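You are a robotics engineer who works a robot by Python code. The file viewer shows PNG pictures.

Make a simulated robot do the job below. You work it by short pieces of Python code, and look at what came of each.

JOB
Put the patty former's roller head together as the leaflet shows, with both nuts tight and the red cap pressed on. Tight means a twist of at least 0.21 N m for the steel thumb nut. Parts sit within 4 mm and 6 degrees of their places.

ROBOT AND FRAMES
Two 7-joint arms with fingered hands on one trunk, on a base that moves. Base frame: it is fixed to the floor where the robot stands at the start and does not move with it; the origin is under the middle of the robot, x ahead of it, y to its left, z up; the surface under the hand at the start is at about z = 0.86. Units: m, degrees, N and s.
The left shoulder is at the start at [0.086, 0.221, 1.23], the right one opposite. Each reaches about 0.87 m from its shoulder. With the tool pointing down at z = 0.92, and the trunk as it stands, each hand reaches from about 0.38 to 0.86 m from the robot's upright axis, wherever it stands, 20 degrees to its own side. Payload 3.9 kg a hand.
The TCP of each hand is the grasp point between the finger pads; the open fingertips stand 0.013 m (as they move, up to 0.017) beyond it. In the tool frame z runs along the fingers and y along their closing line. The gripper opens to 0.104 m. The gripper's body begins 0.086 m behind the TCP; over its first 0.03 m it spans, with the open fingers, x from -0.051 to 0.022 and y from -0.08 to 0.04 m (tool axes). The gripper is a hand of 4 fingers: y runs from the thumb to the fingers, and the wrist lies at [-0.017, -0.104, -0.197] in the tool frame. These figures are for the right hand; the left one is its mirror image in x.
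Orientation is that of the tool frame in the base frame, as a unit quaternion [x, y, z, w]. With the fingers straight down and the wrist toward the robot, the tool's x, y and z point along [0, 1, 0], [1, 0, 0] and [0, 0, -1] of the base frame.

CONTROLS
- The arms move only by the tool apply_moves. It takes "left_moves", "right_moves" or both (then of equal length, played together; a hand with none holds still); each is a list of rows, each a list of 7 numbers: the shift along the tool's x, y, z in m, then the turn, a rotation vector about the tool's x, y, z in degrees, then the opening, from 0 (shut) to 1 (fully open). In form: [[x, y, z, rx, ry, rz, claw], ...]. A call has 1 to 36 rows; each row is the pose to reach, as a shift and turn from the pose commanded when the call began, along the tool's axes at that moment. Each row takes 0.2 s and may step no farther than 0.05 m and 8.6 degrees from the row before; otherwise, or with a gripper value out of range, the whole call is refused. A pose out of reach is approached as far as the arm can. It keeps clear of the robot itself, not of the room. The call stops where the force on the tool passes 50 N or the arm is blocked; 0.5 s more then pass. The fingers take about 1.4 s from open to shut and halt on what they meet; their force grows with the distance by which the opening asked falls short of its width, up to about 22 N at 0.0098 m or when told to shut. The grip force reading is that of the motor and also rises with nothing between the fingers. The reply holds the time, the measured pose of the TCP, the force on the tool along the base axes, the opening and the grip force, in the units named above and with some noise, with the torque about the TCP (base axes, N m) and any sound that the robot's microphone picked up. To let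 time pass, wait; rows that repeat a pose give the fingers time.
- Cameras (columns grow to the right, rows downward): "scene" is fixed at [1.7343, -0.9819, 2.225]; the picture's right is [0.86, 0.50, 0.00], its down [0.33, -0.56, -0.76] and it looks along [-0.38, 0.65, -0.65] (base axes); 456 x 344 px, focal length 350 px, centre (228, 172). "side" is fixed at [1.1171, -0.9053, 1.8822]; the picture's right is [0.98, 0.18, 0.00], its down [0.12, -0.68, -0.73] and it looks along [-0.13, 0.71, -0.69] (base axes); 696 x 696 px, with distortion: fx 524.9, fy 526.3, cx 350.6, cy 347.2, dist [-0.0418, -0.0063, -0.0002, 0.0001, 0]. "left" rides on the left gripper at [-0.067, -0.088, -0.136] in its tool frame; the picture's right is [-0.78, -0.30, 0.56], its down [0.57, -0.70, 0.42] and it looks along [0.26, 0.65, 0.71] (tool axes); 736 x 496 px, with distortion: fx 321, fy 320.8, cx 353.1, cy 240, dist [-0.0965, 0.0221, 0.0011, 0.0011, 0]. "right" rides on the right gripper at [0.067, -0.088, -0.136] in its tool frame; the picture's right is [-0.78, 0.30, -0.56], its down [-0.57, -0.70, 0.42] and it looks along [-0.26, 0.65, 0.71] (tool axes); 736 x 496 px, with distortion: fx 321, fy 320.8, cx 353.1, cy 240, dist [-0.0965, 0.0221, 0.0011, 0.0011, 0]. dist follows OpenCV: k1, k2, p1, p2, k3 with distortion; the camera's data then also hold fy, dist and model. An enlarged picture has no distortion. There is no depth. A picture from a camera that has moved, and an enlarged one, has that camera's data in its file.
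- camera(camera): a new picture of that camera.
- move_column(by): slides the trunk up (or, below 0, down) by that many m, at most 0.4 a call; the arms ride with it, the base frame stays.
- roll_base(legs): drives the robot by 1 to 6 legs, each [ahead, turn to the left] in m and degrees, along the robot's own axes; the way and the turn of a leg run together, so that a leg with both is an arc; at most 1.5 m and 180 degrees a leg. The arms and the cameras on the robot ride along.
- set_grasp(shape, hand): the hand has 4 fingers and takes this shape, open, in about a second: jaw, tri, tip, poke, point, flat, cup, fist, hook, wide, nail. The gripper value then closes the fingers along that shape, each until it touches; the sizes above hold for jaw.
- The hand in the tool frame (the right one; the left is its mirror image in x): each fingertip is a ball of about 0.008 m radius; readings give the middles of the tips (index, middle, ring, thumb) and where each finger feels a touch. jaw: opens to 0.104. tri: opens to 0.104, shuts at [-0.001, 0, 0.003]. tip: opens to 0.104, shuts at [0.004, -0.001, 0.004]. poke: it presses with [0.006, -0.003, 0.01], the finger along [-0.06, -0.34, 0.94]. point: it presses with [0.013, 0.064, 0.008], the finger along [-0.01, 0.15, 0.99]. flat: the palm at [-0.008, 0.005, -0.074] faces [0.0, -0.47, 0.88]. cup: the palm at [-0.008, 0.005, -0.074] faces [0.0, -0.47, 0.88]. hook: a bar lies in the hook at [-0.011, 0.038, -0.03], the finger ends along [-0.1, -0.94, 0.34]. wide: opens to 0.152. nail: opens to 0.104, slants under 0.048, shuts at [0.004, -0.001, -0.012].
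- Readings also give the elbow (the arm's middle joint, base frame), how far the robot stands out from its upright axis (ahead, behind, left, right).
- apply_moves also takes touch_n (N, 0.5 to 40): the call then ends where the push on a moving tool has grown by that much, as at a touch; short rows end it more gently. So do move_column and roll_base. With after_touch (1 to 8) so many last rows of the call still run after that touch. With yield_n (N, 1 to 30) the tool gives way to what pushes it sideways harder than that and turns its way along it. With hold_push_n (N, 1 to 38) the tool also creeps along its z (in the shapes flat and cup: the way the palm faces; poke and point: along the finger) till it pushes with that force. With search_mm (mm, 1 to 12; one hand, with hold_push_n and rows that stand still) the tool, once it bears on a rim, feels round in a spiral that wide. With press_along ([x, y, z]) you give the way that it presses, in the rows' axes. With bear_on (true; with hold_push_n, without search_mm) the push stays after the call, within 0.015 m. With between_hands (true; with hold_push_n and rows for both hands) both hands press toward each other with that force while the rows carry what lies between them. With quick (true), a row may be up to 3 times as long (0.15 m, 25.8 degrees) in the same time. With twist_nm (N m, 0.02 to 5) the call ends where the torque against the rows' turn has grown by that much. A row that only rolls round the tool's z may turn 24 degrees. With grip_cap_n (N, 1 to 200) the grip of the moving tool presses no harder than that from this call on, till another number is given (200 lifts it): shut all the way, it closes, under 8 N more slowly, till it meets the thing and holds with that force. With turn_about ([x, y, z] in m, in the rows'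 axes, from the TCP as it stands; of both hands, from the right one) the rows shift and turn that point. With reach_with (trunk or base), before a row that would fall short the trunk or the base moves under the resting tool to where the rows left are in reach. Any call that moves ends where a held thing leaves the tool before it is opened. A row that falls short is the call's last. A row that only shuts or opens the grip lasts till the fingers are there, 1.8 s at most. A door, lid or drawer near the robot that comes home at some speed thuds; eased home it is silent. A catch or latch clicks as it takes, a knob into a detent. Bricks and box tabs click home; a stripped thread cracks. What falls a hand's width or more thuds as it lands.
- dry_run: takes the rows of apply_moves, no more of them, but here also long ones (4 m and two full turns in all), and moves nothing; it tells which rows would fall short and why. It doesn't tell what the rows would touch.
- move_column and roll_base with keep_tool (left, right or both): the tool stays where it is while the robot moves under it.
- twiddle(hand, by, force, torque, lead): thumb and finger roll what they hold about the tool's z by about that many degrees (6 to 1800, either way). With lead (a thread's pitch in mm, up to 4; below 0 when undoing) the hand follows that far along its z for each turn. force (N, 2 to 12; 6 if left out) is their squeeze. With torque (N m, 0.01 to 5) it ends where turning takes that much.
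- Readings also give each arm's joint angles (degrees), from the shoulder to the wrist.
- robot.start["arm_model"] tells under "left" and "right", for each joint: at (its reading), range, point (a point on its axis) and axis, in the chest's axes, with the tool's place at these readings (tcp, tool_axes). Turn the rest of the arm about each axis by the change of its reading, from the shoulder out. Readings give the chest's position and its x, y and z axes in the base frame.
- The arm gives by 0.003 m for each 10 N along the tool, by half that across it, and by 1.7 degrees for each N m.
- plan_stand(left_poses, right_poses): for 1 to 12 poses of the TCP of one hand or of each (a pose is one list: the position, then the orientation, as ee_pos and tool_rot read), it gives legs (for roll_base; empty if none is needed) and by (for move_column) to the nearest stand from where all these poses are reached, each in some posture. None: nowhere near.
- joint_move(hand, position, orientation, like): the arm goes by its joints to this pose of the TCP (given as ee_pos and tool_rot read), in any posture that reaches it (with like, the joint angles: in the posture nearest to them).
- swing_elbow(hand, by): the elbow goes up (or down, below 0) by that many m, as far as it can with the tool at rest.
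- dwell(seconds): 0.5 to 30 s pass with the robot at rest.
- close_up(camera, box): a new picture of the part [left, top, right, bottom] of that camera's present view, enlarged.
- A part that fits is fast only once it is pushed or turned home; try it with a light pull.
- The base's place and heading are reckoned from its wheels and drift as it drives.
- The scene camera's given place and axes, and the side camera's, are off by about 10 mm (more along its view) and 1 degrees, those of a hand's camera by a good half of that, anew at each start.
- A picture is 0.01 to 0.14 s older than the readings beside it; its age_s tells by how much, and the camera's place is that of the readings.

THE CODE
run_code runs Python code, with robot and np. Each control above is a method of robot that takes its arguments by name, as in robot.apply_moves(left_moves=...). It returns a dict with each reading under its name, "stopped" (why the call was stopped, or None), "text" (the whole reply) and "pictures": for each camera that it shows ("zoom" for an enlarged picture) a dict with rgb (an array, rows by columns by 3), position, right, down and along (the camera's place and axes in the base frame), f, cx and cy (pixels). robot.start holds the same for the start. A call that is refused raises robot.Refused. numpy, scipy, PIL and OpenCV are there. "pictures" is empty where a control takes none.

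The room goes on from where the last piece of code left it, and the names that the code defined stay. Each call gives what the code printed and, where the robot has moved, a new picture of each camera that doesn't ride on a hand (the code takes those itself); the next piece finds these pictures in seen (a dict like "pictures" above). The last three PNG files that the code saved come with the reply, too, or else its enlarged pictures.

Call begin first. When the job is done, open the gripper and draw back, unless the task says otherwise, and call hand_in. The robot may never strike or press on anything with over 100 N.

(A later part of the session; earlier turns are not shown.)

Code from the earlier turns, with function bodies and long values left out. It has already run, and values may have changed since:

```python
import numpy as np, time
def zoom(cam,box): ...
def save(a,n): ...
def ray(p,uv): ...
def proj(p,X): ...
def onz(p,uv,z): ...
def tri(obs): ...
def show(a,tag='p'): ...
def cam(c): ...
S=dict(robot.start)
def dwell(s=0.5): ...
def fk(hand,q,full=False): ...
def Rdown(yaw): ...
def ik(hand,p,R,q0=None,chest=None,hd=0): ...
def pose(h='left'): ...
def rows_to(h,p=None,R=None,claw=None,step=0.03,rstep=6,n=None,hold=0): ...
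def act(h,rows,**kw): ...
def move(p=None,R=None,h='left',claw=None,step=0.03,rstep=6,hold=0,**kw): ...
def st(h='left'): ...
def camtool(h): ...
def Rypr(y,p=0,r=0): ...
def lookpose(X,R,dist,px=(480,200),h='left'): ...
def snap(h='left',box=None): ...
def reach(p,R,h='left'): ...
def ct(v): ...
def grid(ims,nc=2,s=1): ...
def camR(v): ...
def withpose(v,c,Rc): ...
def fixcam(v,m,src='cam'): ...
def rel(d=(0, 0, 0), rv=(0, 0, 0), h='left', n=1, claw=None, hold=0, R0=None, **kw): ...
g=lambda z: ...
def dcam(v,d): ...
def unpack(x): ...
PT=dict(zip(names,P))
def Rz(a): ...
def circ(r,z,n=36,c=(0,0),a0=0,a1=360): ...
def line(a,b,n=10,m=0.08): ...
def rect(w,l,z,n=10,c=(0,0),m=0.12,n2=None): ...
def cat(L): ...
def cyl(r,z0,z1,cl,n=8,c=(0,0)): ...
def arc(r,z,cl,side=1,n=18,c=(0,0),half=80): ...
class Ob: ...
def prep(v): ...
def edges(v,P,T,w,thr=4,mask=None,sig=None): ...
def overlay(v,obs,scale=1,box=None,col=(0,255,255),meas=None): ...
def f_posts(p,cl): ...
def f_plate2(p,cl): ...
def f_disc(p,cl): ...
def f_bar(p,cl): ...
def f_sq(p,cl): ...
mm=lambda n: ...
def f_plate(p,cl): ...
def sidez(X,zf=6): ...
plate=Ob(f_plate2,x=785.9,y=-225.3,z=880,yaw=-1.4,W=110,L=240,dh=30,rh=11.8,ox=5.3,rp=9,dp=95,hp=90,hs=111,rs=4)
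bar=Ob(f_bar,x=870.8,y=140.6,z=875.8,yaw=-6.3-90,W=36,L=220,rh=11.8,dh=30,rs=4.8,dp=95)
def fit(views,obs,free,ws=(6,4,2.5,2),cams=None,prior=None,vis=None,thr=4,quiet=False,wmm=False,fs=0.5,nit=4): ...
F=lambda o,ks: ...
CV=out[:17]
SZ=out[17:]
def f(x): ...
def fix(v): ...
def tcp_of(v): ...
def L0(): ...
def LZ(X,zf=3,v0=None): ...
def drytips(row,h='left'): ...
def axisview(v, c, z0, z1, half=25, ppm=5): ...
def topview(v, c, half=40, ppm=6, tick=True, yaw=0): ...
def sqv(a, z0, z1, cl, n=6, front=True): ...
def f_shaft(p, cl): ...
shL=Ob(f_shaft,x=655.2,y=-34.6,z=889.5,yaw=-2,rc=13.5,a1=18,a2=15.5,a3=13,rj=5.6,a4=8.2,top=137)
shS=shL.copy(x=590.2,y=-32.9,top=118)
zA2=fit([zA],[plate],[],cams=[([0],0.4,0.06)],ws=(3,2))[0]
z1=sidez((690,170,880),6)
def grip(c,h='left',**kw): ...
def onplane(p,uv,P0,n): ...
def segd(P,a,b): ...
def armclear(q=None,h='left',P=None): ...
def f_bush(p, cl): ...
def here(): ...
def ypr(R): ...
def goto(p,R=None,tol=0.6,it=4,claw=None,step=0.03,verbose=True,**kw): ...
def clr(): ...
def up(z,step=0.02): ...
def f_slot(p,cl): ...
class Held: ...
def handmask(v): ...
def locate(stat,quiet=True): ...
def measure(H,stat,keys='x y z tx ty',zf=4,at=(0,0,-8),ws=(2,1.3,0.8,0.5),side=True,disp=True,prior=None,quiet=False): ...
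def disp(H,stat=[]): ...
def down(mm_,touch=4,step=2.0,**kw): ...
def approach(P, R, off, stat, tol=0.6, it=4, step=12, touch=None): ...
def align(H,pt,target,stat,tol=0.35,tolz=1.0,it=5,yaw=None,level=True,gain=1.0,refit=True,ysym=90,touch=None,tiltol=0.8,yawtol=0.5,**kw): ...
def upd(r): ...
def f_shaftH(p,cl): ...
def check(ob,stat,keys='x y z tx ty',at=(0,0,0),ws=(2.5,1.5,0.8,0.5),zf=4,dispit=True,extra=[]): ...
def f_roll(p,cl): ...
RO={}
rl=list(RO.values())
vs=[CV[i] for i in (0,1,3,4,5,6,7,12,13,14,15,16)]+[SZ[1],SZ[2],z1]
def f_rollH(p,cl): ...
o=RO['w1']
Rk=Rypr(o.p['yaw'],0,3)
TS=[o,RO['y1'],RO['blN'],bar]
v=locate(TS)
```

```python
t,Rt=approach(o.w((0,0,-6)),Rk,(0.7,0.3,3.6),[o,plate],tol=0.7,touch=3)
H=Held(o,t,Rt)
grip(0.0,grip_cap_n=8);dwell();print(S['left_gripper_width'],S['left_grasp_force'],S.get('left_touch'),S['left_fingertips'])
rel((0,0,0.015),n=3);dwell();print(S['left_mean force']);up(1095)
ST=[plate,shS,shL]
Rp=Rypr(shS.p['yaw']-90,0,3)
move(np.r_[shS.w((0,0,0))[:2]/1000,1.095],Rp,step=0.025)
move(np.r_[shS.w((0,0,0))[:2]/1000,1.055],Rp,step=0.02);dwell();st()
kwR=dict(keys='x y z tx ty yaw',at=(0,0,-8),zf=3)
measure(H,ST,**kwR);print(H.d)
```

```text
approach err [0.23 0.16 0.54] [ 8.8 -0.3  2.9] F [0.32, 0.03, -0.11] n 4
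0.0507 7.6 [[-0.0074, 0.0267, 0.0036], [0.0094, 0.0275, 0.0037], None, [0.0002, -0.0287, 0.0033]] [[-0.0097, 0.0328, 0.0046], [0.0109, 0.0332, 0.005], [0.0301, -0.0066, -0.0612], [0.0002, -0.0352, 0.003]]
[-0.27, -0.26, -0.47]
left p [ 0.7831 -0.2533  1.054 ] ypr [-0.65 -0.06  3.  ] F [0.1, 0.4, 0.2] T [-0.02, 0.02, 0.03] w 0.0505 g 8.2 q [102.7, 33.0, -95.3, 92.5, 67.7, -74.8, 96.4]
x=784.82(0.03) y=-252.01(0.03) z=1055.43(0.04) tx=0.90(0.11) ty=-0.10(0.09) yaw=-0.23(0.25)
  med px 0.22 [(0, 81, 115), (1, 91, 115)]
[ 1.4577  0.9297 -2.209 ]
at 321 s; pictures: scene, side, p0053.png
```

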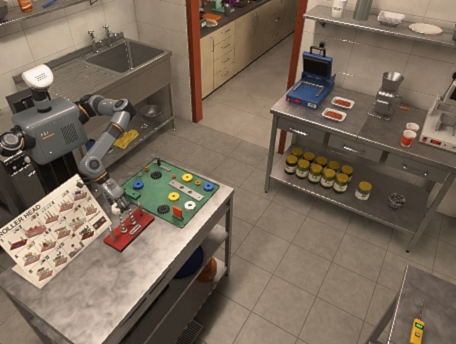

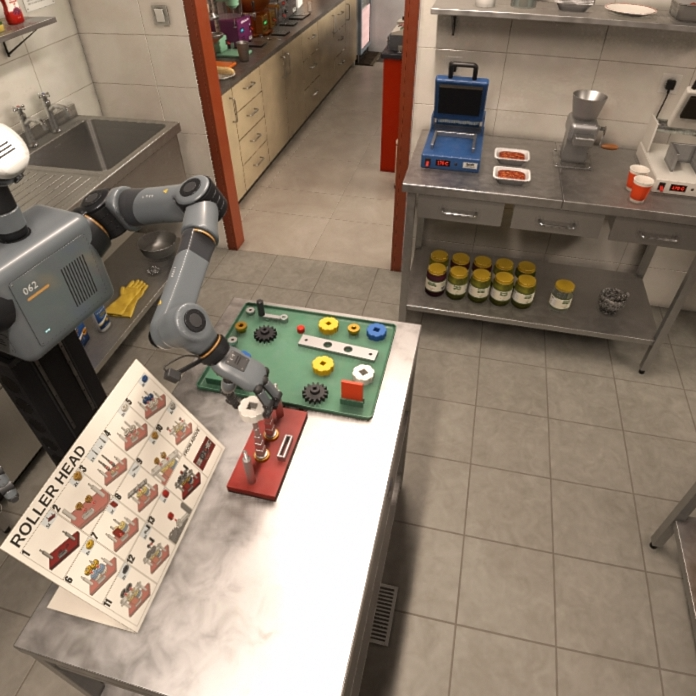

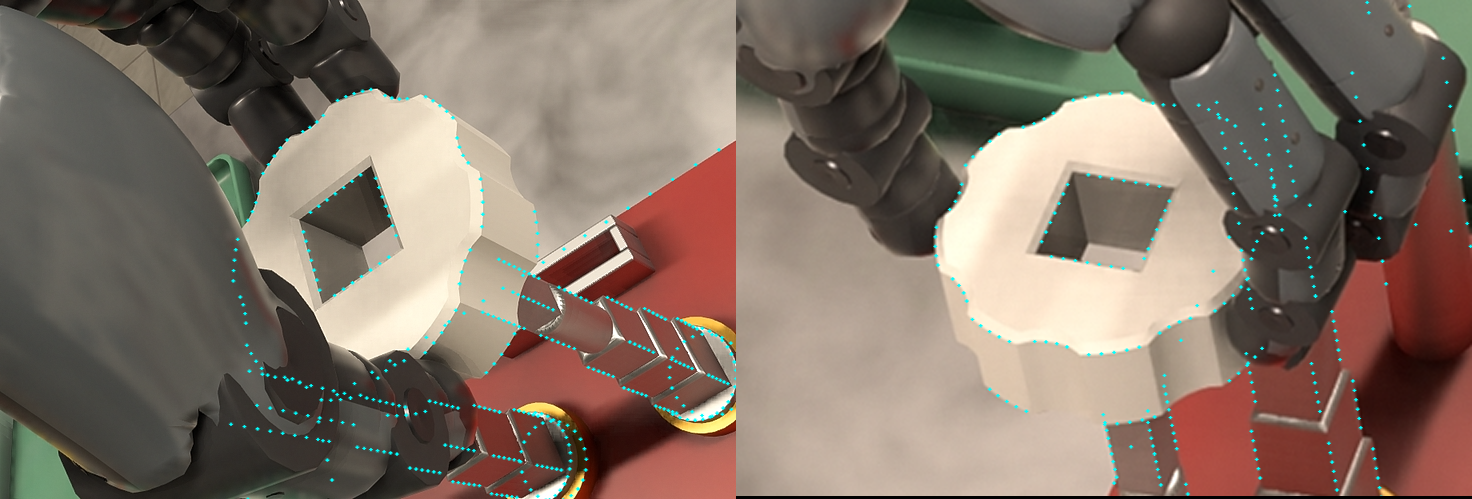

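```python
def sh_at(sh,z): return sh.w((0,0,z-sh.p['z']))
yw=shS.p['yaw']
e=align(H,(0,0,-21),sh_at(shS,1018),ST,tol=1.2,tolz=2,it=2,yaw=yw,**kwR)
e=align(H,(0,0,-21),sh_at(shS,966),ST,tol=1.0,tolz=2,it=2,yaw=yw,touch=2.5,**kwR)
if e is not None: e=align(H,(0,0,-21),sh_at(shS,942),ST,tol=0.7,tolz=1.5,it=3,yaw=yw,touch=2.5,**kwR)
disp(H,[shS]);st();show(sidez(sh_at(shL,1020),5)['rgb'])
```

```text
0 err [ -0.49  -2.81 -16.32] rot [-0.98  0.09 -0.34] F [0.18, 0.05, -0.29]
  1 err [ 0.04  1.19 -0.18] rot [-0.17 -0.32 -0.21] F [-0.1, 0.22, -0.45]
  0 err [  0.     1.17 -52.19] rot [-0.19 -0.33 -0.28] F [-0.1, 0.22, -0.45]
  1 err [ 1.23 -1.24 -1.2 ] rot [-0.1  -0.32 -0.41] F [0.16, 0.24, -0.48]
  2 err [-0.34  0.83 -1.4 ] rot [ 0.03 -0.35 -0.09] F [-0.03, -0.18, -0.34]
  0 err [ -0.39   0.74 -25.42] rot [-0.07 -0.29 -0.05] F [-0.03, -0.18, -0.34]
  1 err [ 0.68  0.89 -0.27] rot [-0.28 -0.38 -0.14] F [0.46, -0.06, -0.2]
  2 err [-0.36 -0.88  0.09] rot [-0.13 -0.38 -0.05] F [0.05, -0.15, -0.66]
  3 err [ 0.45 -0.02  0.53] rot [-0.12 -0.41 -0.11] F [0.17, -0.11, -0.69]
left p [ 0.7829 -0.2564  0.96  ] ypr [-0.48  0.17  2.27] F [-0.6, -0.5, -0.5] T [0.0, -0.03, -0.02] w 0.0505 g 8.2 q [95.4, 28.4, -100.8, 89.5, 59.7, -68.9, 102.6]
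at 331 s; pictures: scene, side, p0054.png, p0055.png
```

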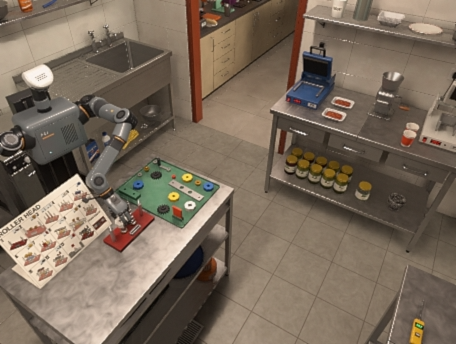

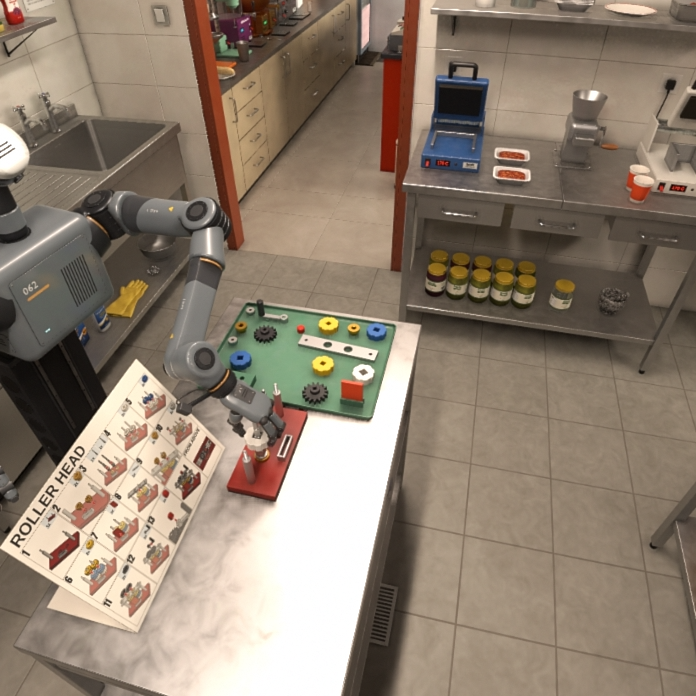

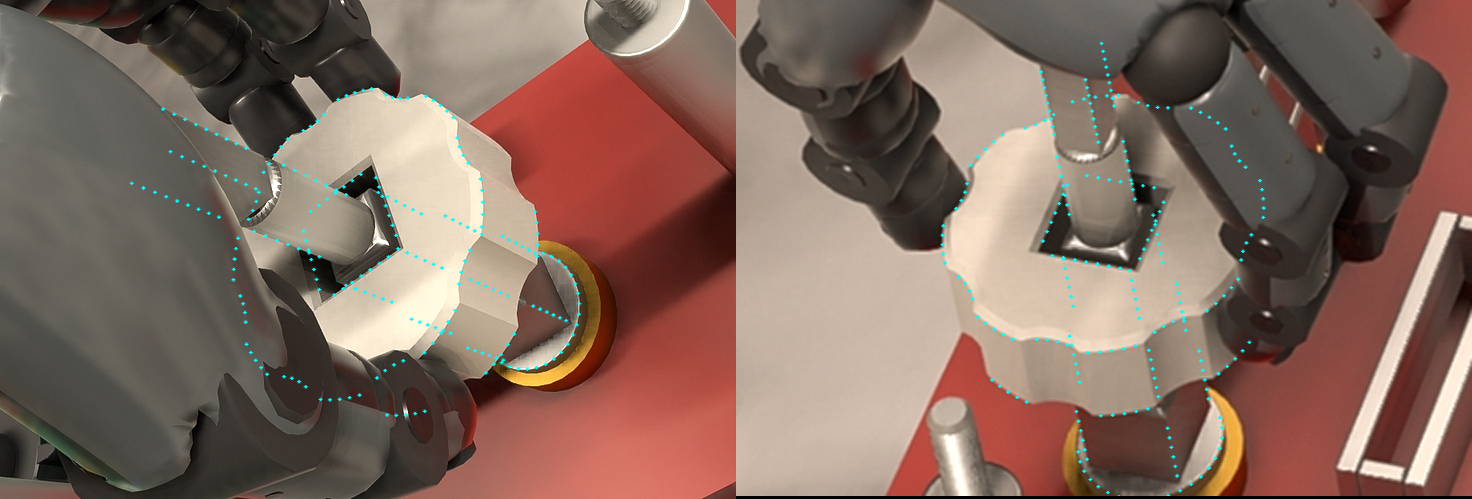

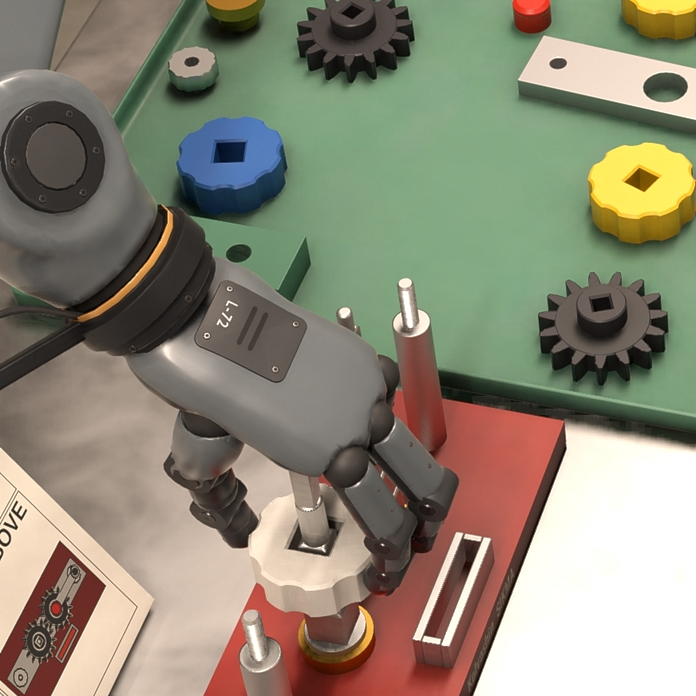

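```python
e=align(H,(0,0,-21),sh_at(shS,919.5),ST,tol=0.55,tolz=1.2,it=4,yaw=yw,touch=2.5,gain=0.85,**kwR)
if e is not None:
    r=down(8.5,2.5,1.5)
measure(H,ST,quiet=True,**kwR);print(o.w((0,0,-21))-sh_at(shS,894.3),o,S['left_mean force'],S['left_torque'])
```

```text
0 err [  0.42  -0.   -21.98] rot [-0.07 -0.4  -0.12] F [0.17, -0.11, -0.69]
  1 err [-0.54  1.48 -2.63] rot [-0.   -0.2  -0.83] F [-0.14, 0.3, -0.44]
  2 err [-0.22  0.81 -0.38] rot [ 0.02 -0.4  -0.24] F [0.01, -0.15, -0.37]
  3 err [ 0.03  0.14 -1.  ] rot [-0.02 -0.31 -0.19] F [-0.33, -0.11, -0.54]
STOPPED: stopped in row 6 (left hand): the force on the tool changed by as much as was asked; the commanded pose now lies on the row's line, as far along as the tool got
[-0.3321  0.4505 19.9967] yaw=-0.66 tx=-0.90 ty=0.33 x=784.15 y=-253.69 z=935.29 r=28.99 ch=1.00 dn=39.17 rn=12.25 a=18.50 h=21.02 [0.04, -0.9, -1.19] [0.0, 0.03, -0.02]
at 337 s; pictures: scene, side, p0056.png
```

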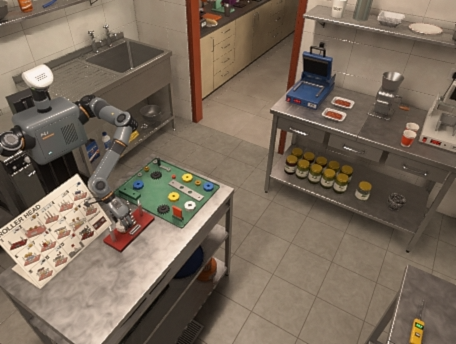

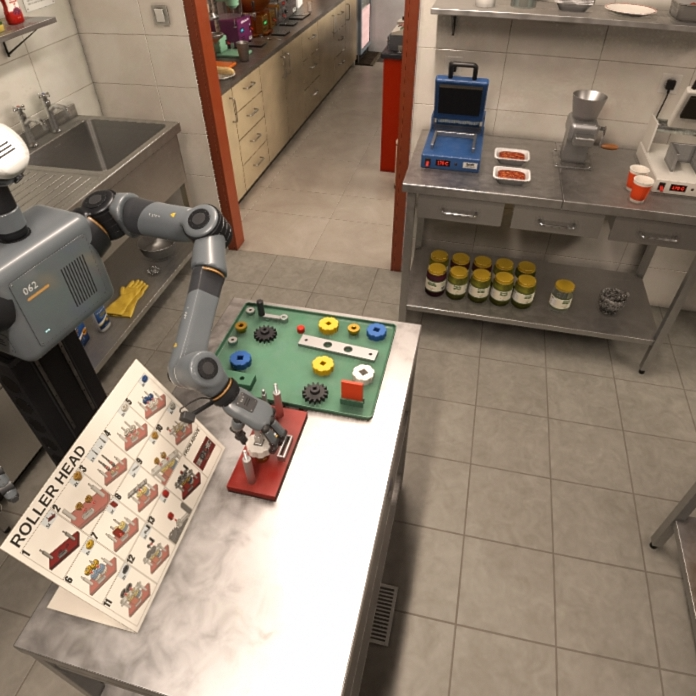

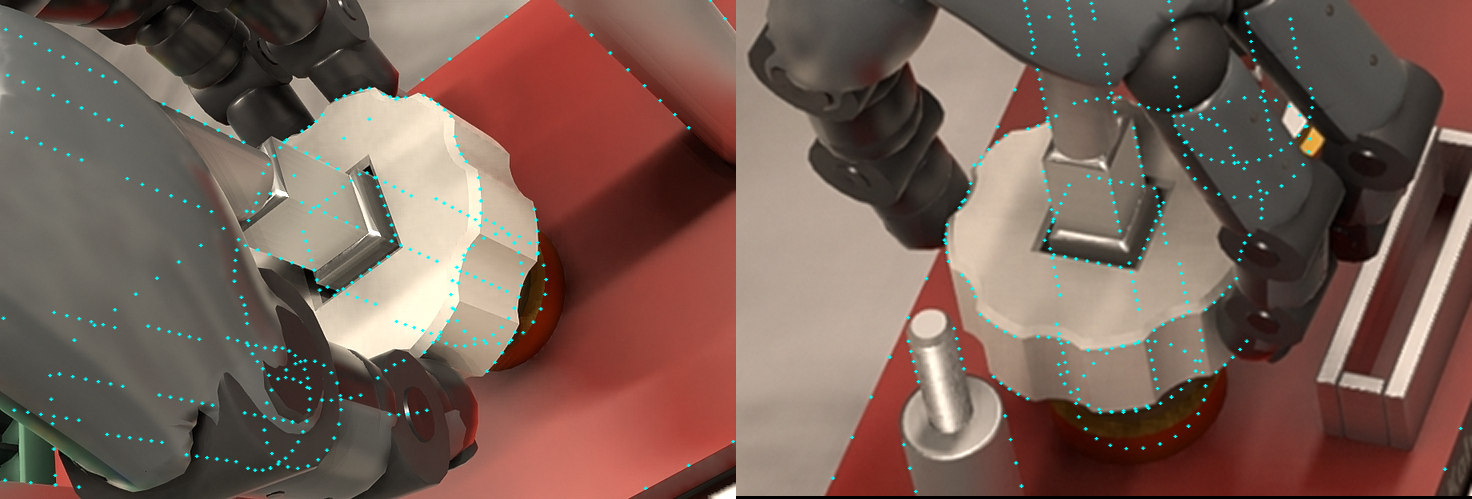

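```python
def ft(n=3):
    T_=[]
    for i in range(n): dwell();T_.append(np.r_[S['left_mean force'],S['left_torque']])
    return np.mean(T_,0)
r=rel((0.0002,-0.0004,-0.003),n=2);print(ft())
measure(H,ST,quiet=True,**kwR);print(o.w((0,0,-21))-sh_at(shS,894.3),o)
```

```text
[-0.25   -0.5267 -0.7567 -0.01   -0.02    0.02  ]
[ 0.3301  0.3087 16.8486] yaw=-1.16 tx=-0.99 ty=0.42 x=784.85 y=-253.80 z=932.14 r=28.99 ch=1.00 dn=39.17 rn=12.25 a=18.50 h=21.02
at 340 s; pictures: scene, side, p0057.png
```

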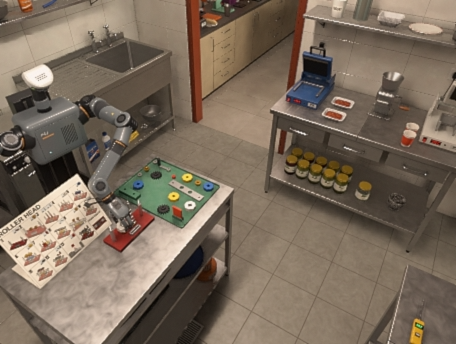

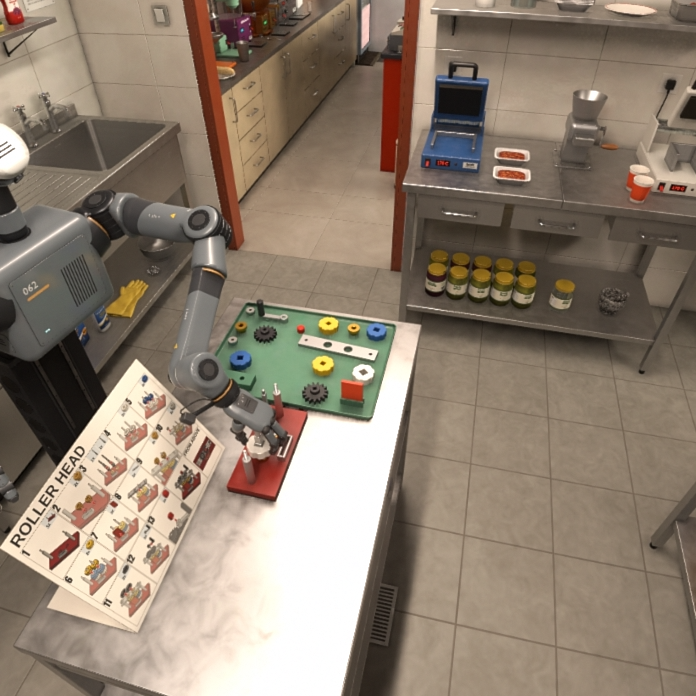

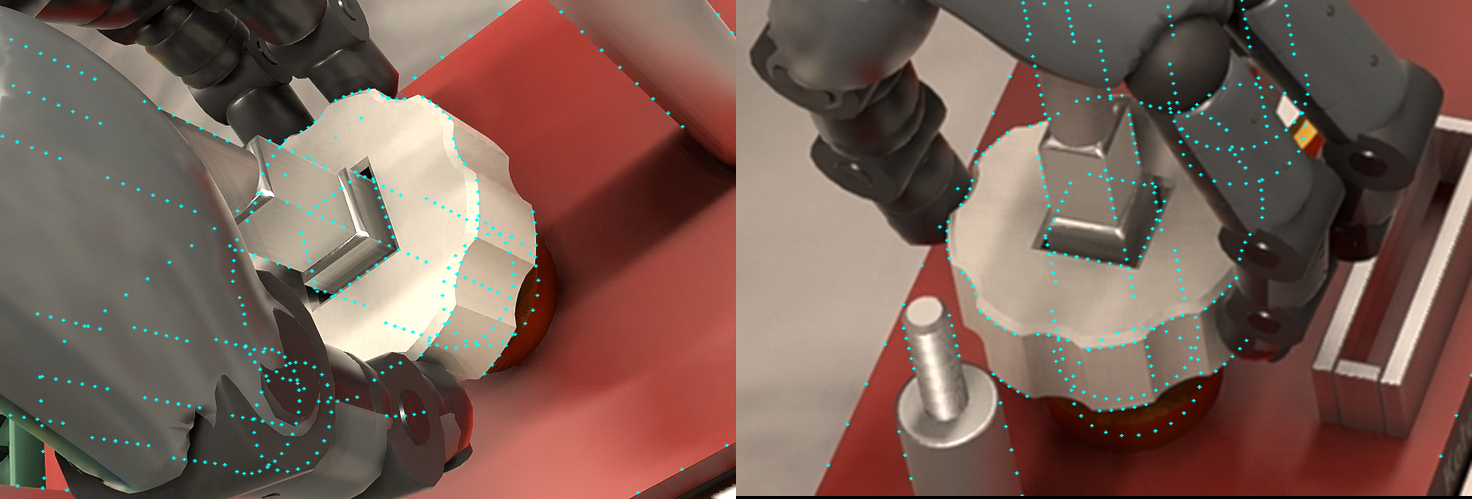

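```python
grip(0.60);dwell();rel((0,0,0.06),n=6);dwell()
def seat(o,sh,ztop):
    q=sh_at(sh,ztop);o.p.update(x=q[0],y=q[1],z=ztop,tx=0,ty=0,yaw=sh.p['yaw'])
seat(o,shS,915.5);shS.p.update(lo=22,collar=0)
check(o,[plate,shL],'x y z tx ty yaw',at=(0,0,0),zf=3,extra=[shS]);print(o.w((0,0,-21))-sh_at(shS,894.3))
```

```text
x=784.38(0.03) y=-254.57(0.04) z=916.63(0.07) tx=-0.21(0.14) ty=0.07(0.13) yaw=88.96(0.25)
  med px 0.30 [(0, 98, 115), (1, 94, 115)]
[-0.0186 -0.1737  1.3276]
at 344 s; pictures: scene, side, p0058.png
```

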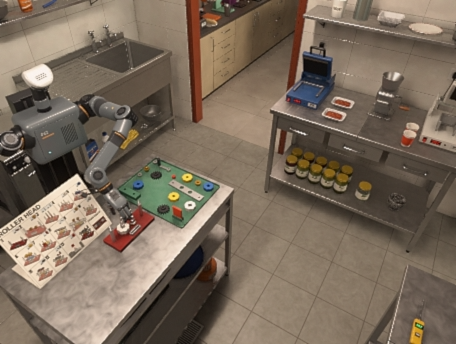

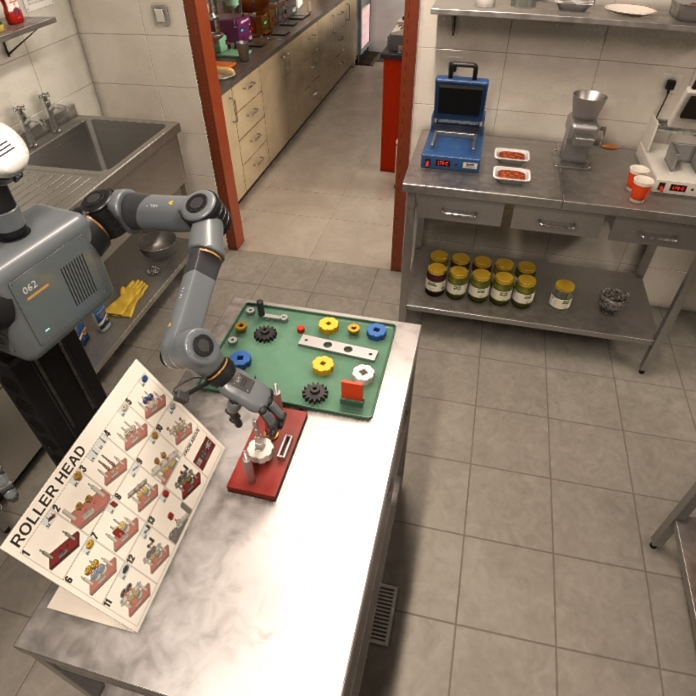

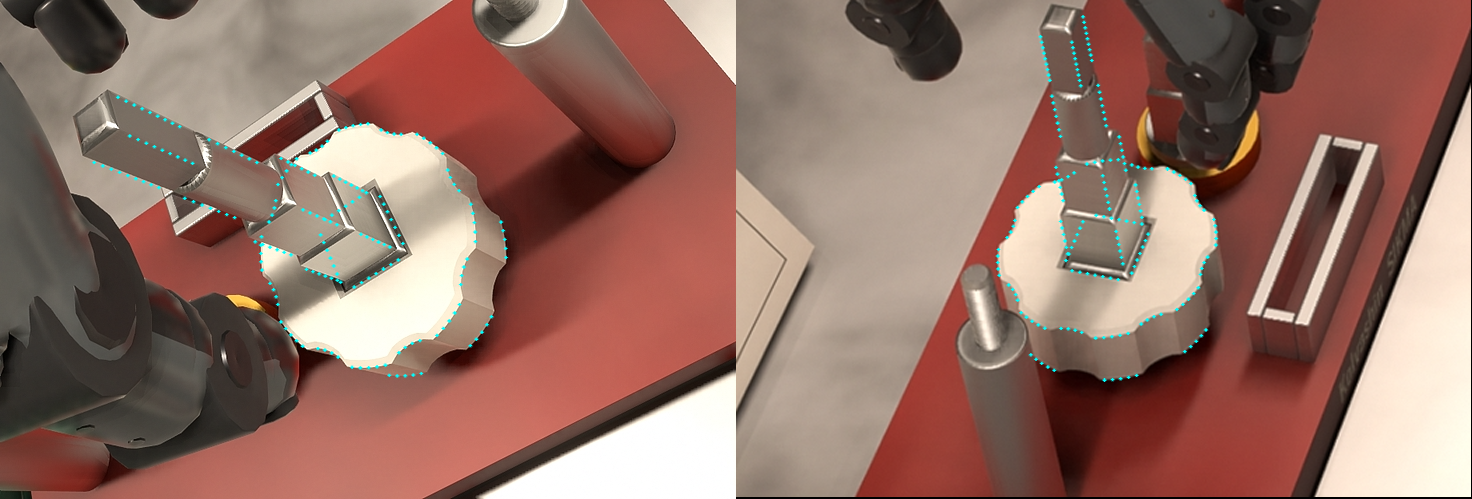

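```python
for o_ in RO.values(): o_.p['h']=21.6
up(1100)
o=RO['w2'];Rk=Rypr(o.p['yaw']-90,0,0);p=np.r_[o.w((0,0,0))[:2]/1000,1.0]
print(reach(p-[0,0,0.11],Rk))
move(np.array([0.86,0.0,1.09]),Rdown(-20));move(p,Rk);grip(0.64);dwell()
v=locate([o,bar,RO['y1']]);show(grid([topview(v,(965,20,879),80,4),topview(SZ[2],(965,20,879),80,4)],2));show(v['rgb']);st()
```

```text
(True, 'every row is in reach\nleft fingertips at the last pose, as now bent (base frame): [[0.985, 0.015, 0.884], [1.0, 0.03, 0.885], [0.981, 0.076, 0.942], [0.936, 0.078, 0.885]]')
left p [0.9611 0.052  1.0007] ypr [-44.57  -0.11  -0.04] F [-0.6, -0.1, 0.7] T [0.03, 0.02, 0.01] w 0.0657 g 0.2 q [79.7, 58.4, -80.9, 63.4, 108.9, -46.4, -17.8]
at 351 s; pictures: scene, side, p0059.png, p0060.png
```

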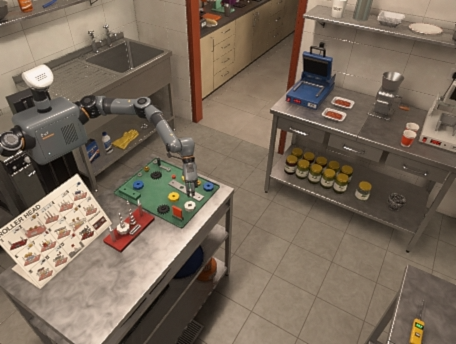

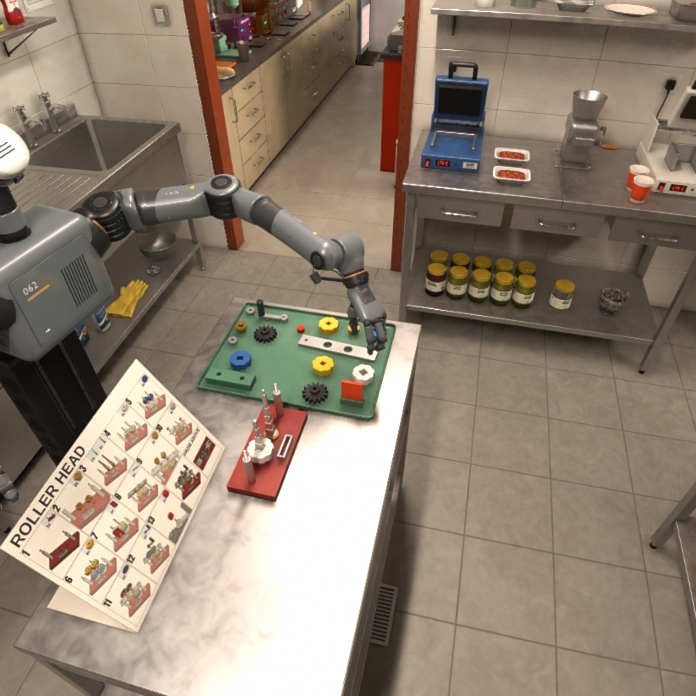

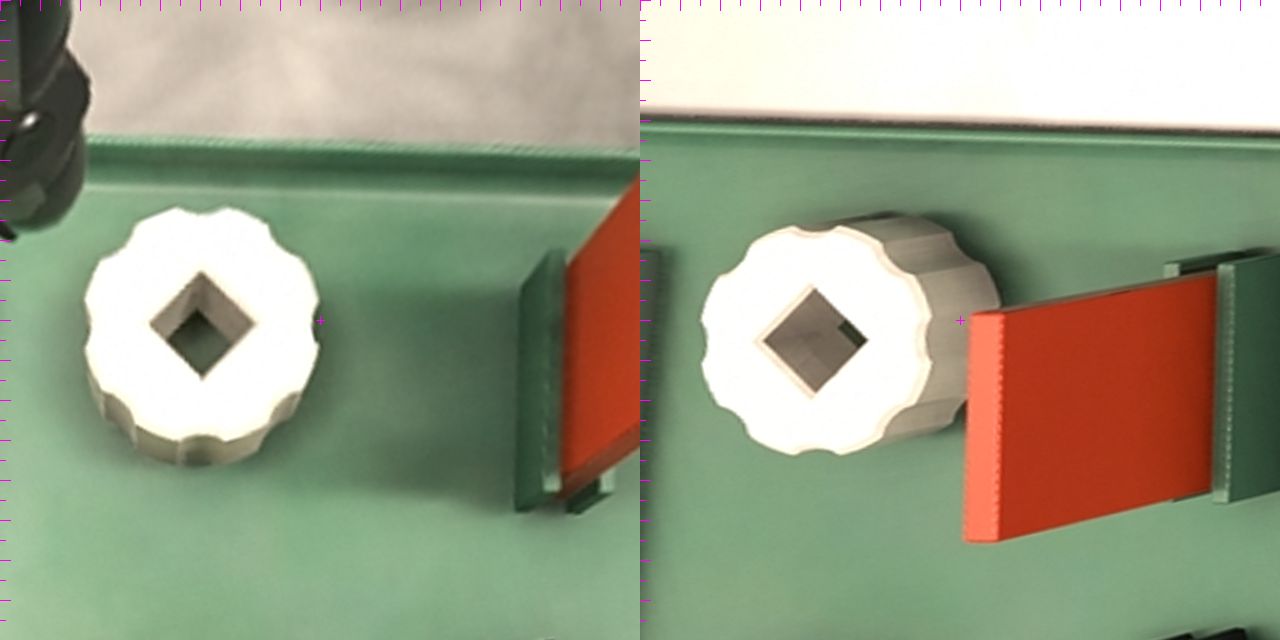

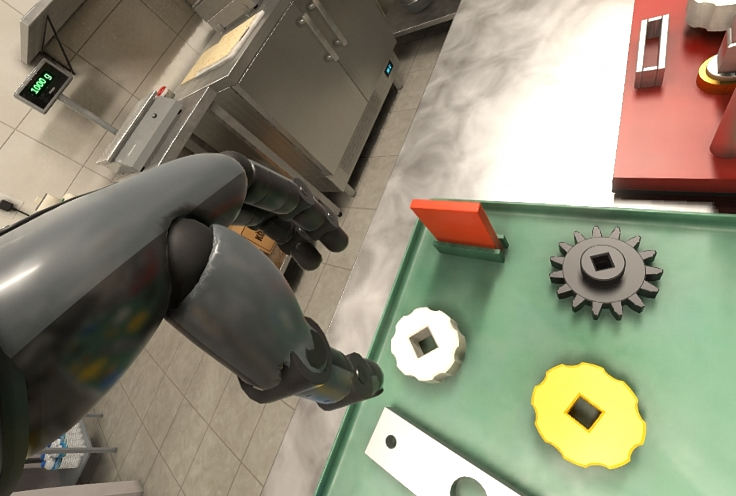

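```python
grip(0.62)
TS=[o,bar,RO['y1']]
approach(o.w((0,0,14)),Rk,(0.7,0.3,3.6),TS,tol=1.2,it=2,step=20)
t,Rt=approach(o.w((0,0,-5.5)),Rk,(0.7,0.3,3.6),TS,tol=0.8,touch=3.5,step=6)
H=Held(o,t,Rt);print(H.d)
grip(0.0,grip_cap_n=8);dwell();print(S['left_gripper_width'],S['left_grasp_force'],S.get('left_touch'),S['left_fingertips'])
rel((0,0,0.015),n=3);dwell();print(S['left_mean force']);up(1095)
wS=RO['w1'];ST=[plate,shS,shL,wS]
Rp=Rypr(shL.p['yaw']-90,0,0)
move(np.r_[shL.w((0,0,0))[:2]/1000,1.095],Rp,step=0.025)
move(np.r_[shL.w((0,0,0))[:2]/1000,1.075],Rp,step=0.02);dwell();st()
measure(H,ST,**kwR);print(H.d)
```

```text
approach err [0.4  0.16 0.12] [-45.    0.   -0.1] F [0.16, 0.15, 0.33] n 2
approach err [-0.34 -0.41  0.46] [-45.    0.1  -0.1] F [0.06, 0.11, 0.09] n 2
[ 0.1675  0.3406 -2.3612]
0.0512 8.0 [[-0.0072, 0.0284, 0.004], [0.0089, 0.0278, 0.0033], None, [-0.0007, -0.028, 0.0031]] [[-0.0092, 0.0335, 0.0038], [0.0107, 0.033, 0.003], [0.0296, -0.0068, -0.0601], [-0.0002, -0.0352, 0.0031]]
[-0.23, -0.17, -0.18]
left p [ 0.7874 -0.1954  1.0743] ypr [ 0.73  0.08 -0.24] F [-0.1, -0.5, 0.0] T [0.0, 0.01, -0.02] w 0.0506 g 8.6 q [104.2, 46.1, -96.7, 103.8, 68.0, -71.6, 98.1]
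x=788.74(0.03) y=-194.66(0.03) z=1076.45(0.05) tx=0.61(0.10) ty=0.21(0.10) yaw=91.17(0.22)
  med px 0.30 [(0, 85, 115), (1, 96, 115)]
[ 0.4516  1.0166 -1.7427]
at 368 s; pictures: scene, side, p0061.png
```

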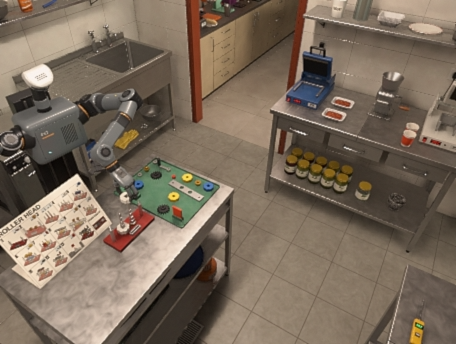

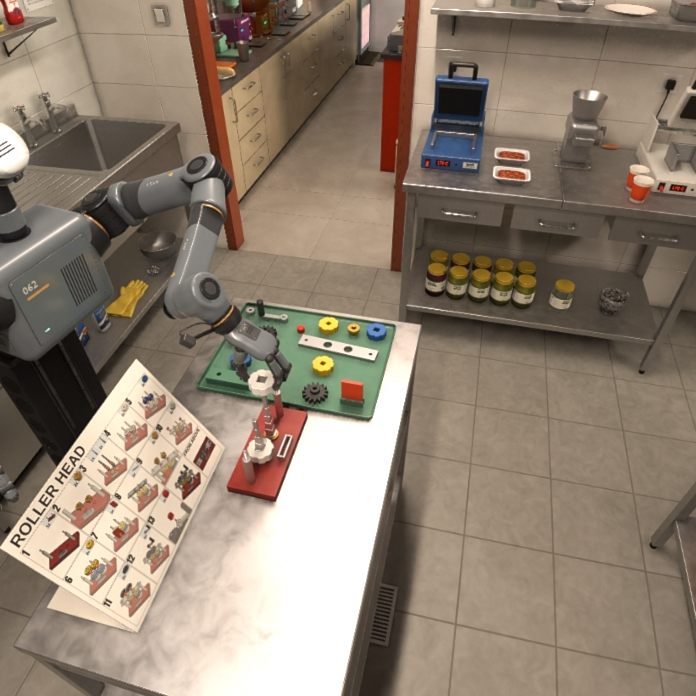

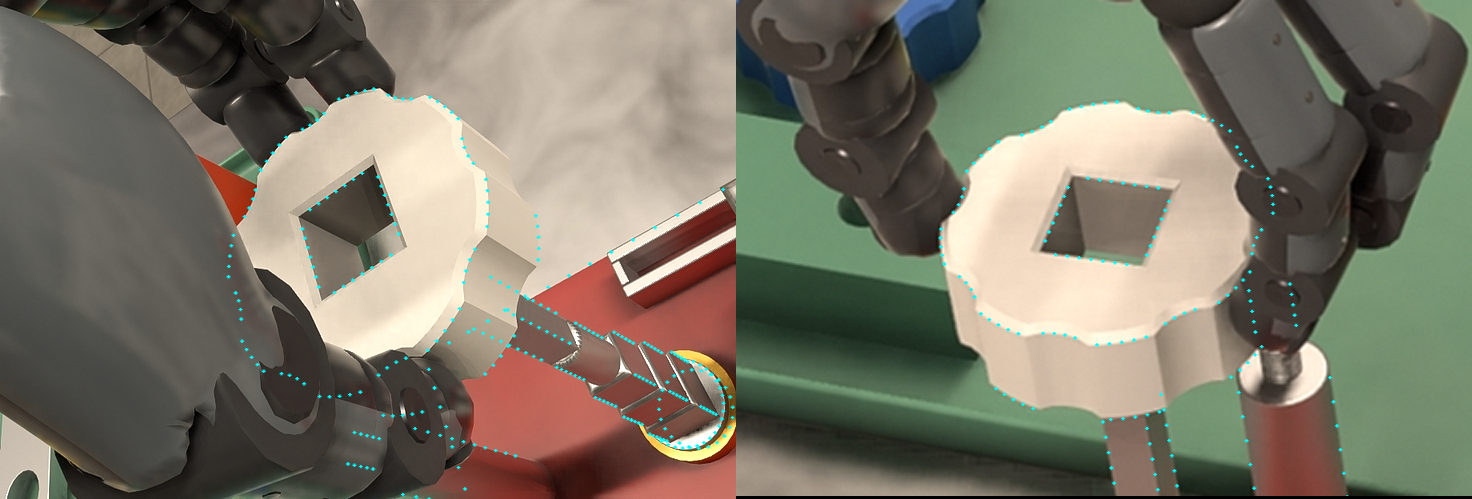

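```python
yw=shL.p['yaw'];B=(0,0,-22)
e=align(H,B,sh_at(shL,1046),ST,tol=1.2,tolz=2,it=2,yaw=yw,**kwR)
e=align(H,B,sh_at(shL,966),ST,tol=1.0,tolz=2,it=2,yaw=yw,touch=3.5,**kwR)
if e is not None: e=align(H,B,sh_at(shL,942),ST,tol=0.7,tolz=1.5,it=3,yaw=yw,touch=3.5,gain=0.85,**kwR)
if e is not None: e=align(H,B,sh_at(shL,938),ST,tol=0.45,tolz=1.0,it=4,yaw=yw,gain=0.8,tiltol=0.6,**kwR)
disp(H,[shL]);st()
v=locate([plate,shS,wS]);s2_=shL.copy(lo=0);fit([LZ(sh_at(shL,920),3,v),sidez(sh_at(shL,930))],[s2_],F(s2_,'x y yaw'),ws=(1,0.6),wmm=True);print(shL)
```

```text
0 err [-1.36 -0.41 -8.54] rot [-0.58 -0.22 -0.33] F [0.02, -0.07, -0.61]
  1 err [-0.75 -0.38  0.13] rot [-0.55 -0.19 -0.32] F [-0.15, 0.15, -0.56]
  0 err [ -0.78  -0.36 -79.83] rot [-0.53 -0.19 -0.34] F [-0.15, 0.15, -0.56]
  1 err [-0.39 -1.66  0.03] rot [-0.82  0.01 -0.3 ] F [-0.15, 0.15, -0.5]
  2 err [-0.39  0.26  0.17] rot [-0.36  0.19 -0.36] F [-0.21, 0.12, -0.24]
  0 err [ -0.37   0.25 -23.77] rot [-0.35  0.16 -0.39] F [-0.21, 0.12, -0.24]
  1 err [ 1.01  0.24 -5.49] rot [-0.33  0.17 -0.56] F [0.13, -0.36, -0.4]
  2 err [ 0.17  0.08 -0.47] rot [-0.31  0.39 -0.77] F [0.16, -0.14, -0.31]
  3 err [-0.23 -0.09  0.8 ] rot [ 1.1  -0.    1.12] F [0.09, 0.2, -0.17]
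  0 err [-0.13 -0.06 -3.19] rot [ 1.15 -0.21  0.93] F [0.09, 0.2, -0.17]
  1 err [ 0.44  0.18 -0.96] rot [ 0.39 -0.01 -0.06] F [0.3, -0.11, -0.75]
  2 err [ 0.53  0.15 -1.15] rot [ 0.4   0.   -0.02] F [0.1, 0.26, -0.39]
  3 err [0.26 0.33 0.3 ] rot [0.44 0.02 0.07] F [0.18, -0.14, -0.3]
left p [ 0.7858 -0.1962  0.9576] ypr [ 0.32 -0.24 -0.08] F [0.1, -0.3, -0.1] T [-0.01, 0.0, 0.02] w 0.0503 g 7.9 q [94.9, 40.3, -104.0, 101.2, 54.8, -65.4, 106.8]
x=787.00(0.03) y=-194.56(0.03) yaw=91.08(0.24)
  med px 0.34 [(0, 45, 115), (1, 76, 115)]
yaw=90.73 tx=0.03 ty=0.04 x=787.14 y=-194.81 z=894.28 rc=13.55 a1=17.87 a2=15.37 a3=12.80 rj=5.98 a4=8.32 top=137.00 tc=3.00
at 381 s; pictures: scene, side, p0062.png
```

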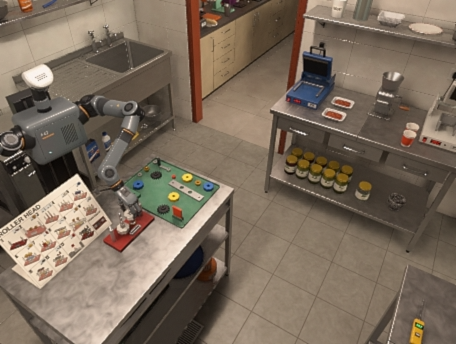

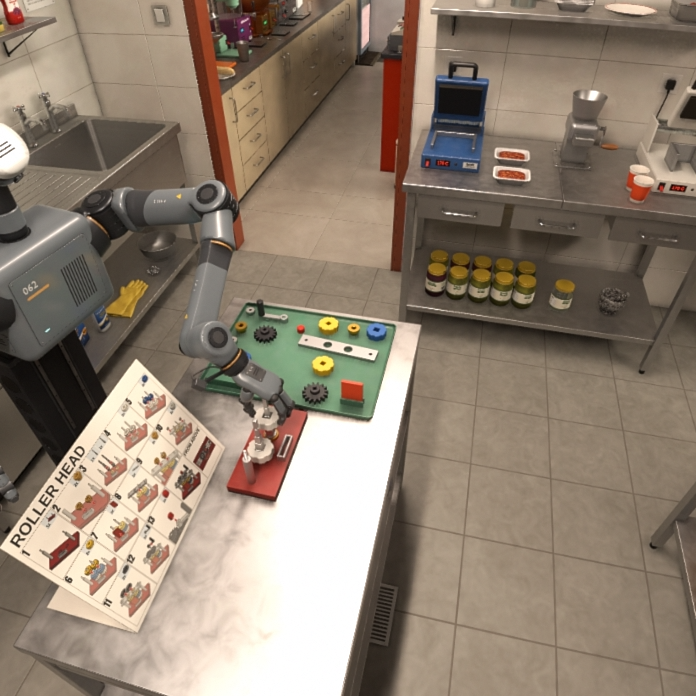

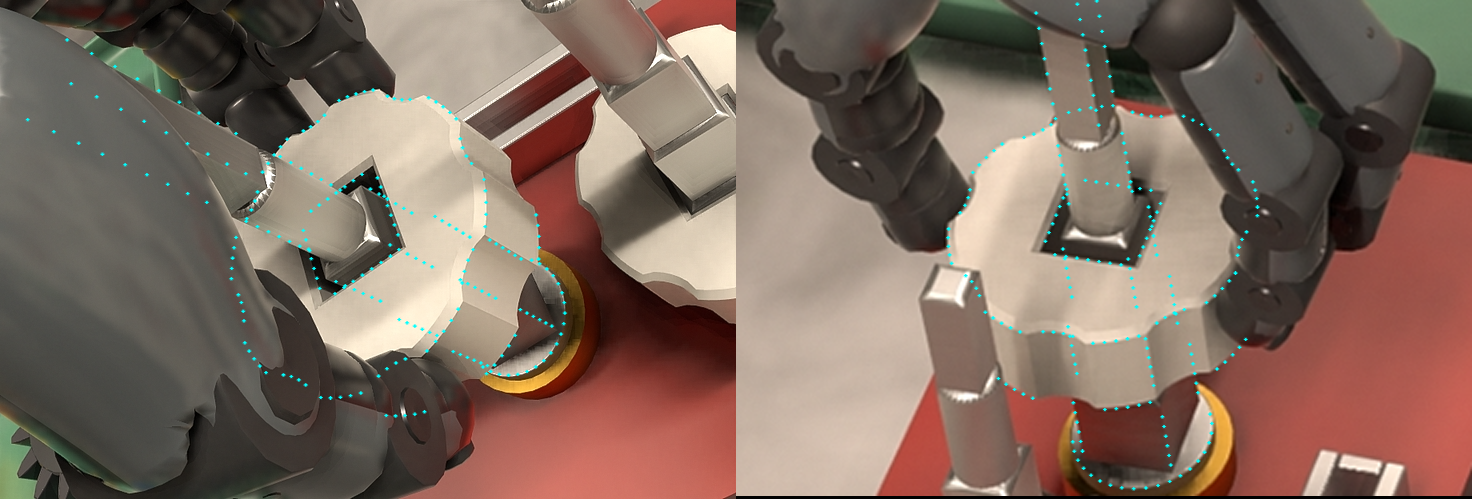

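```python
r=grip(0.62);print([l for l in r['text'].split('\n') if 'sound' in l or 'hear' in l]);dwell();rel((0,0,0.05),n=5);dwell()
seat(o,shL,916.5);shL.p.update(lo=22,collar=0)
check(o,[plate,shS,wS],'x y z tx ty yaw',at=(0,0,0),zf=3,extra=[shL]);print(o.w((0,0,-22))-sh_at(shL,894.3))
```

```text
[]
x=787.05(0.03) y=-194.94(0.04) z=916.52(0.07) tx=0.15(0.15) ty=-0.05(0.14) yaw=90.43(0.25)
  med px 0.25 [(0, 98, 115), (1, 75, 115)]
[-0.0657 -0.0759  0.2155]
at 385 s; pictures: scene, side, p0063.png
```

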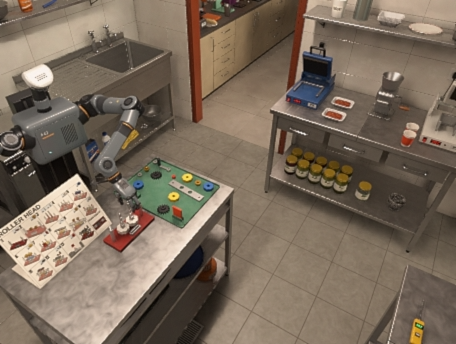

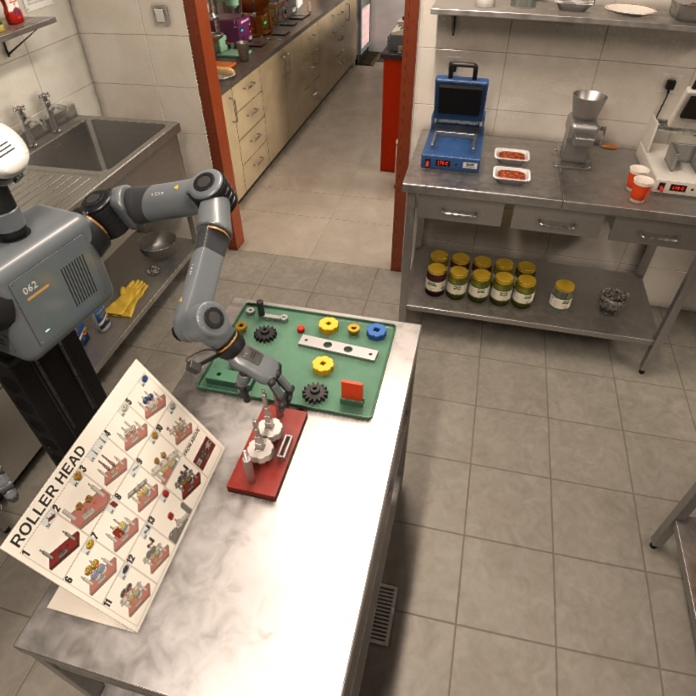

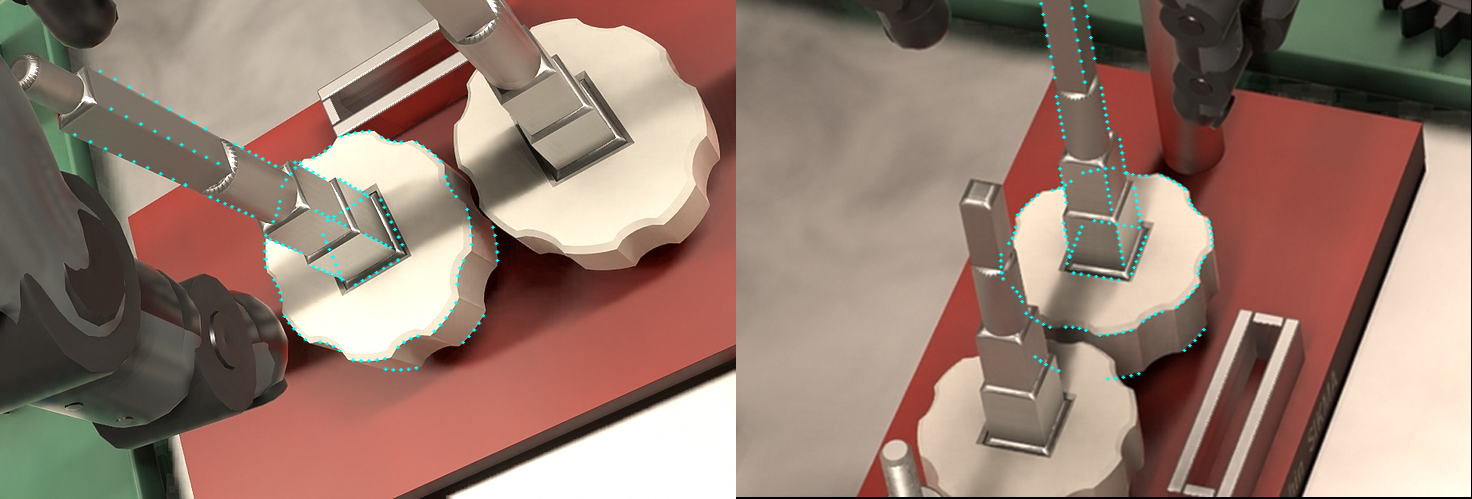

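```python
wL=RO['w2']
for o_ in RO.values(): o_.p['h']=22
def pick_roller(o,Rk,TS,opening=0.64,depth=5.5):
    p=np.r_[o.w((0,0,0))[:2]/1000,1.09]
    ok,t=reach(o.w((0,0,-2))/1000,Rk)
    if not ok: print(t);return None
    move(p,Rk);grip(opening);move(o.w((0,0,50))/1000,Rk);dwell()
    approach(o.w((0,0,14)),Rk,(0.7,0.3,3.6),TS,tol=1.2,it=2,step=20)
    t,Rt=approach(o.w((0,0,-depth)),Rk,(0.7,0.3,3.6),TS,tol=0.8,touch=3.5,step=6)
    H=Held(o,t,Rt);print(H.d)
    if abs(H.d[2]+depth-3.6)>1.5 or np.linalg.norm(H.d[:2])>2.5: print('not in place');return None
    grip(0.0,grip_cap_n=8);dwell();print(S['left_gripper_width'],S['left_grasp_force'],S.get('left_touch'))
    rel((0,0,0.015),n=3);dwell();print(S['left_mean force']);up(1095);return H
def hover(H,sh,ST,roll=0,dz=33):
    Rp=Rypr((sh.p['yaw']+45)%90-45,0,roll);top=1013 if sh is shS else 1042
    move(np.r_[sh.w((0,0,0))[:2]/1000,1.095],Rp,step=0.025)
    move(np.r_[sh.w((0,0,0))[:2]/1000,(top+dz)/1000],Rp,step=0.02);dwell();st()
    measure(H,ST,**kwR);print(H.d)
up(1100);move(np.array([0.72,0.03,1.10]),Rdown(5))
o=RO['blN'];H=pick_roller(o,Rypr(o.p['yaw'],0,3),[o,RO['y1'],plate])
ST=[plate,shS,shL,wS,wL]
if H: hover(H,shS,ST,3)
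```

```text
approach err [-0.16  1.57 -1.87] [14.9  0.4  3.3] F [0.29, -0.22, -0.08] n 2
approach err [-0.7  -0.19  0.16] [14.4 -0.2  3. ] F [-0.46, 0.02, -0.22] n 2
[ 0.9856 -0.4202 -2.0575]
0.0505 7.7 [[-0.0075, 0.027, 0.0039], [0.0098, 0.0274, 0.0042], None, [-0.0006, -0.0287, 0.0032]]
[-0.52, -0.19, -0.61]
left p [0.6239 0.0366 1.0257] ypr [14.37 -0.29  2.98] F [0.2, 0.1, -0.3] T [0.03, 0.0, -0.01] w 0.0502 g 8.1 q [6.3, -7.4, -21.2, 138.1, -37.4, -115.3, 21.6]
x=623.77(0.04) y=37.33(0.05) z=1027.28(0.06) tx=0.08(0.10) ty=0.31(0.12) yaw=14.58(0.29)
  med px 0.46 [(0, 53, 115), (1, 86, 115)]
[ 0.9878  0.3643 -1.9766]
at 407 s; pictures: scene, side, p0064.png
```

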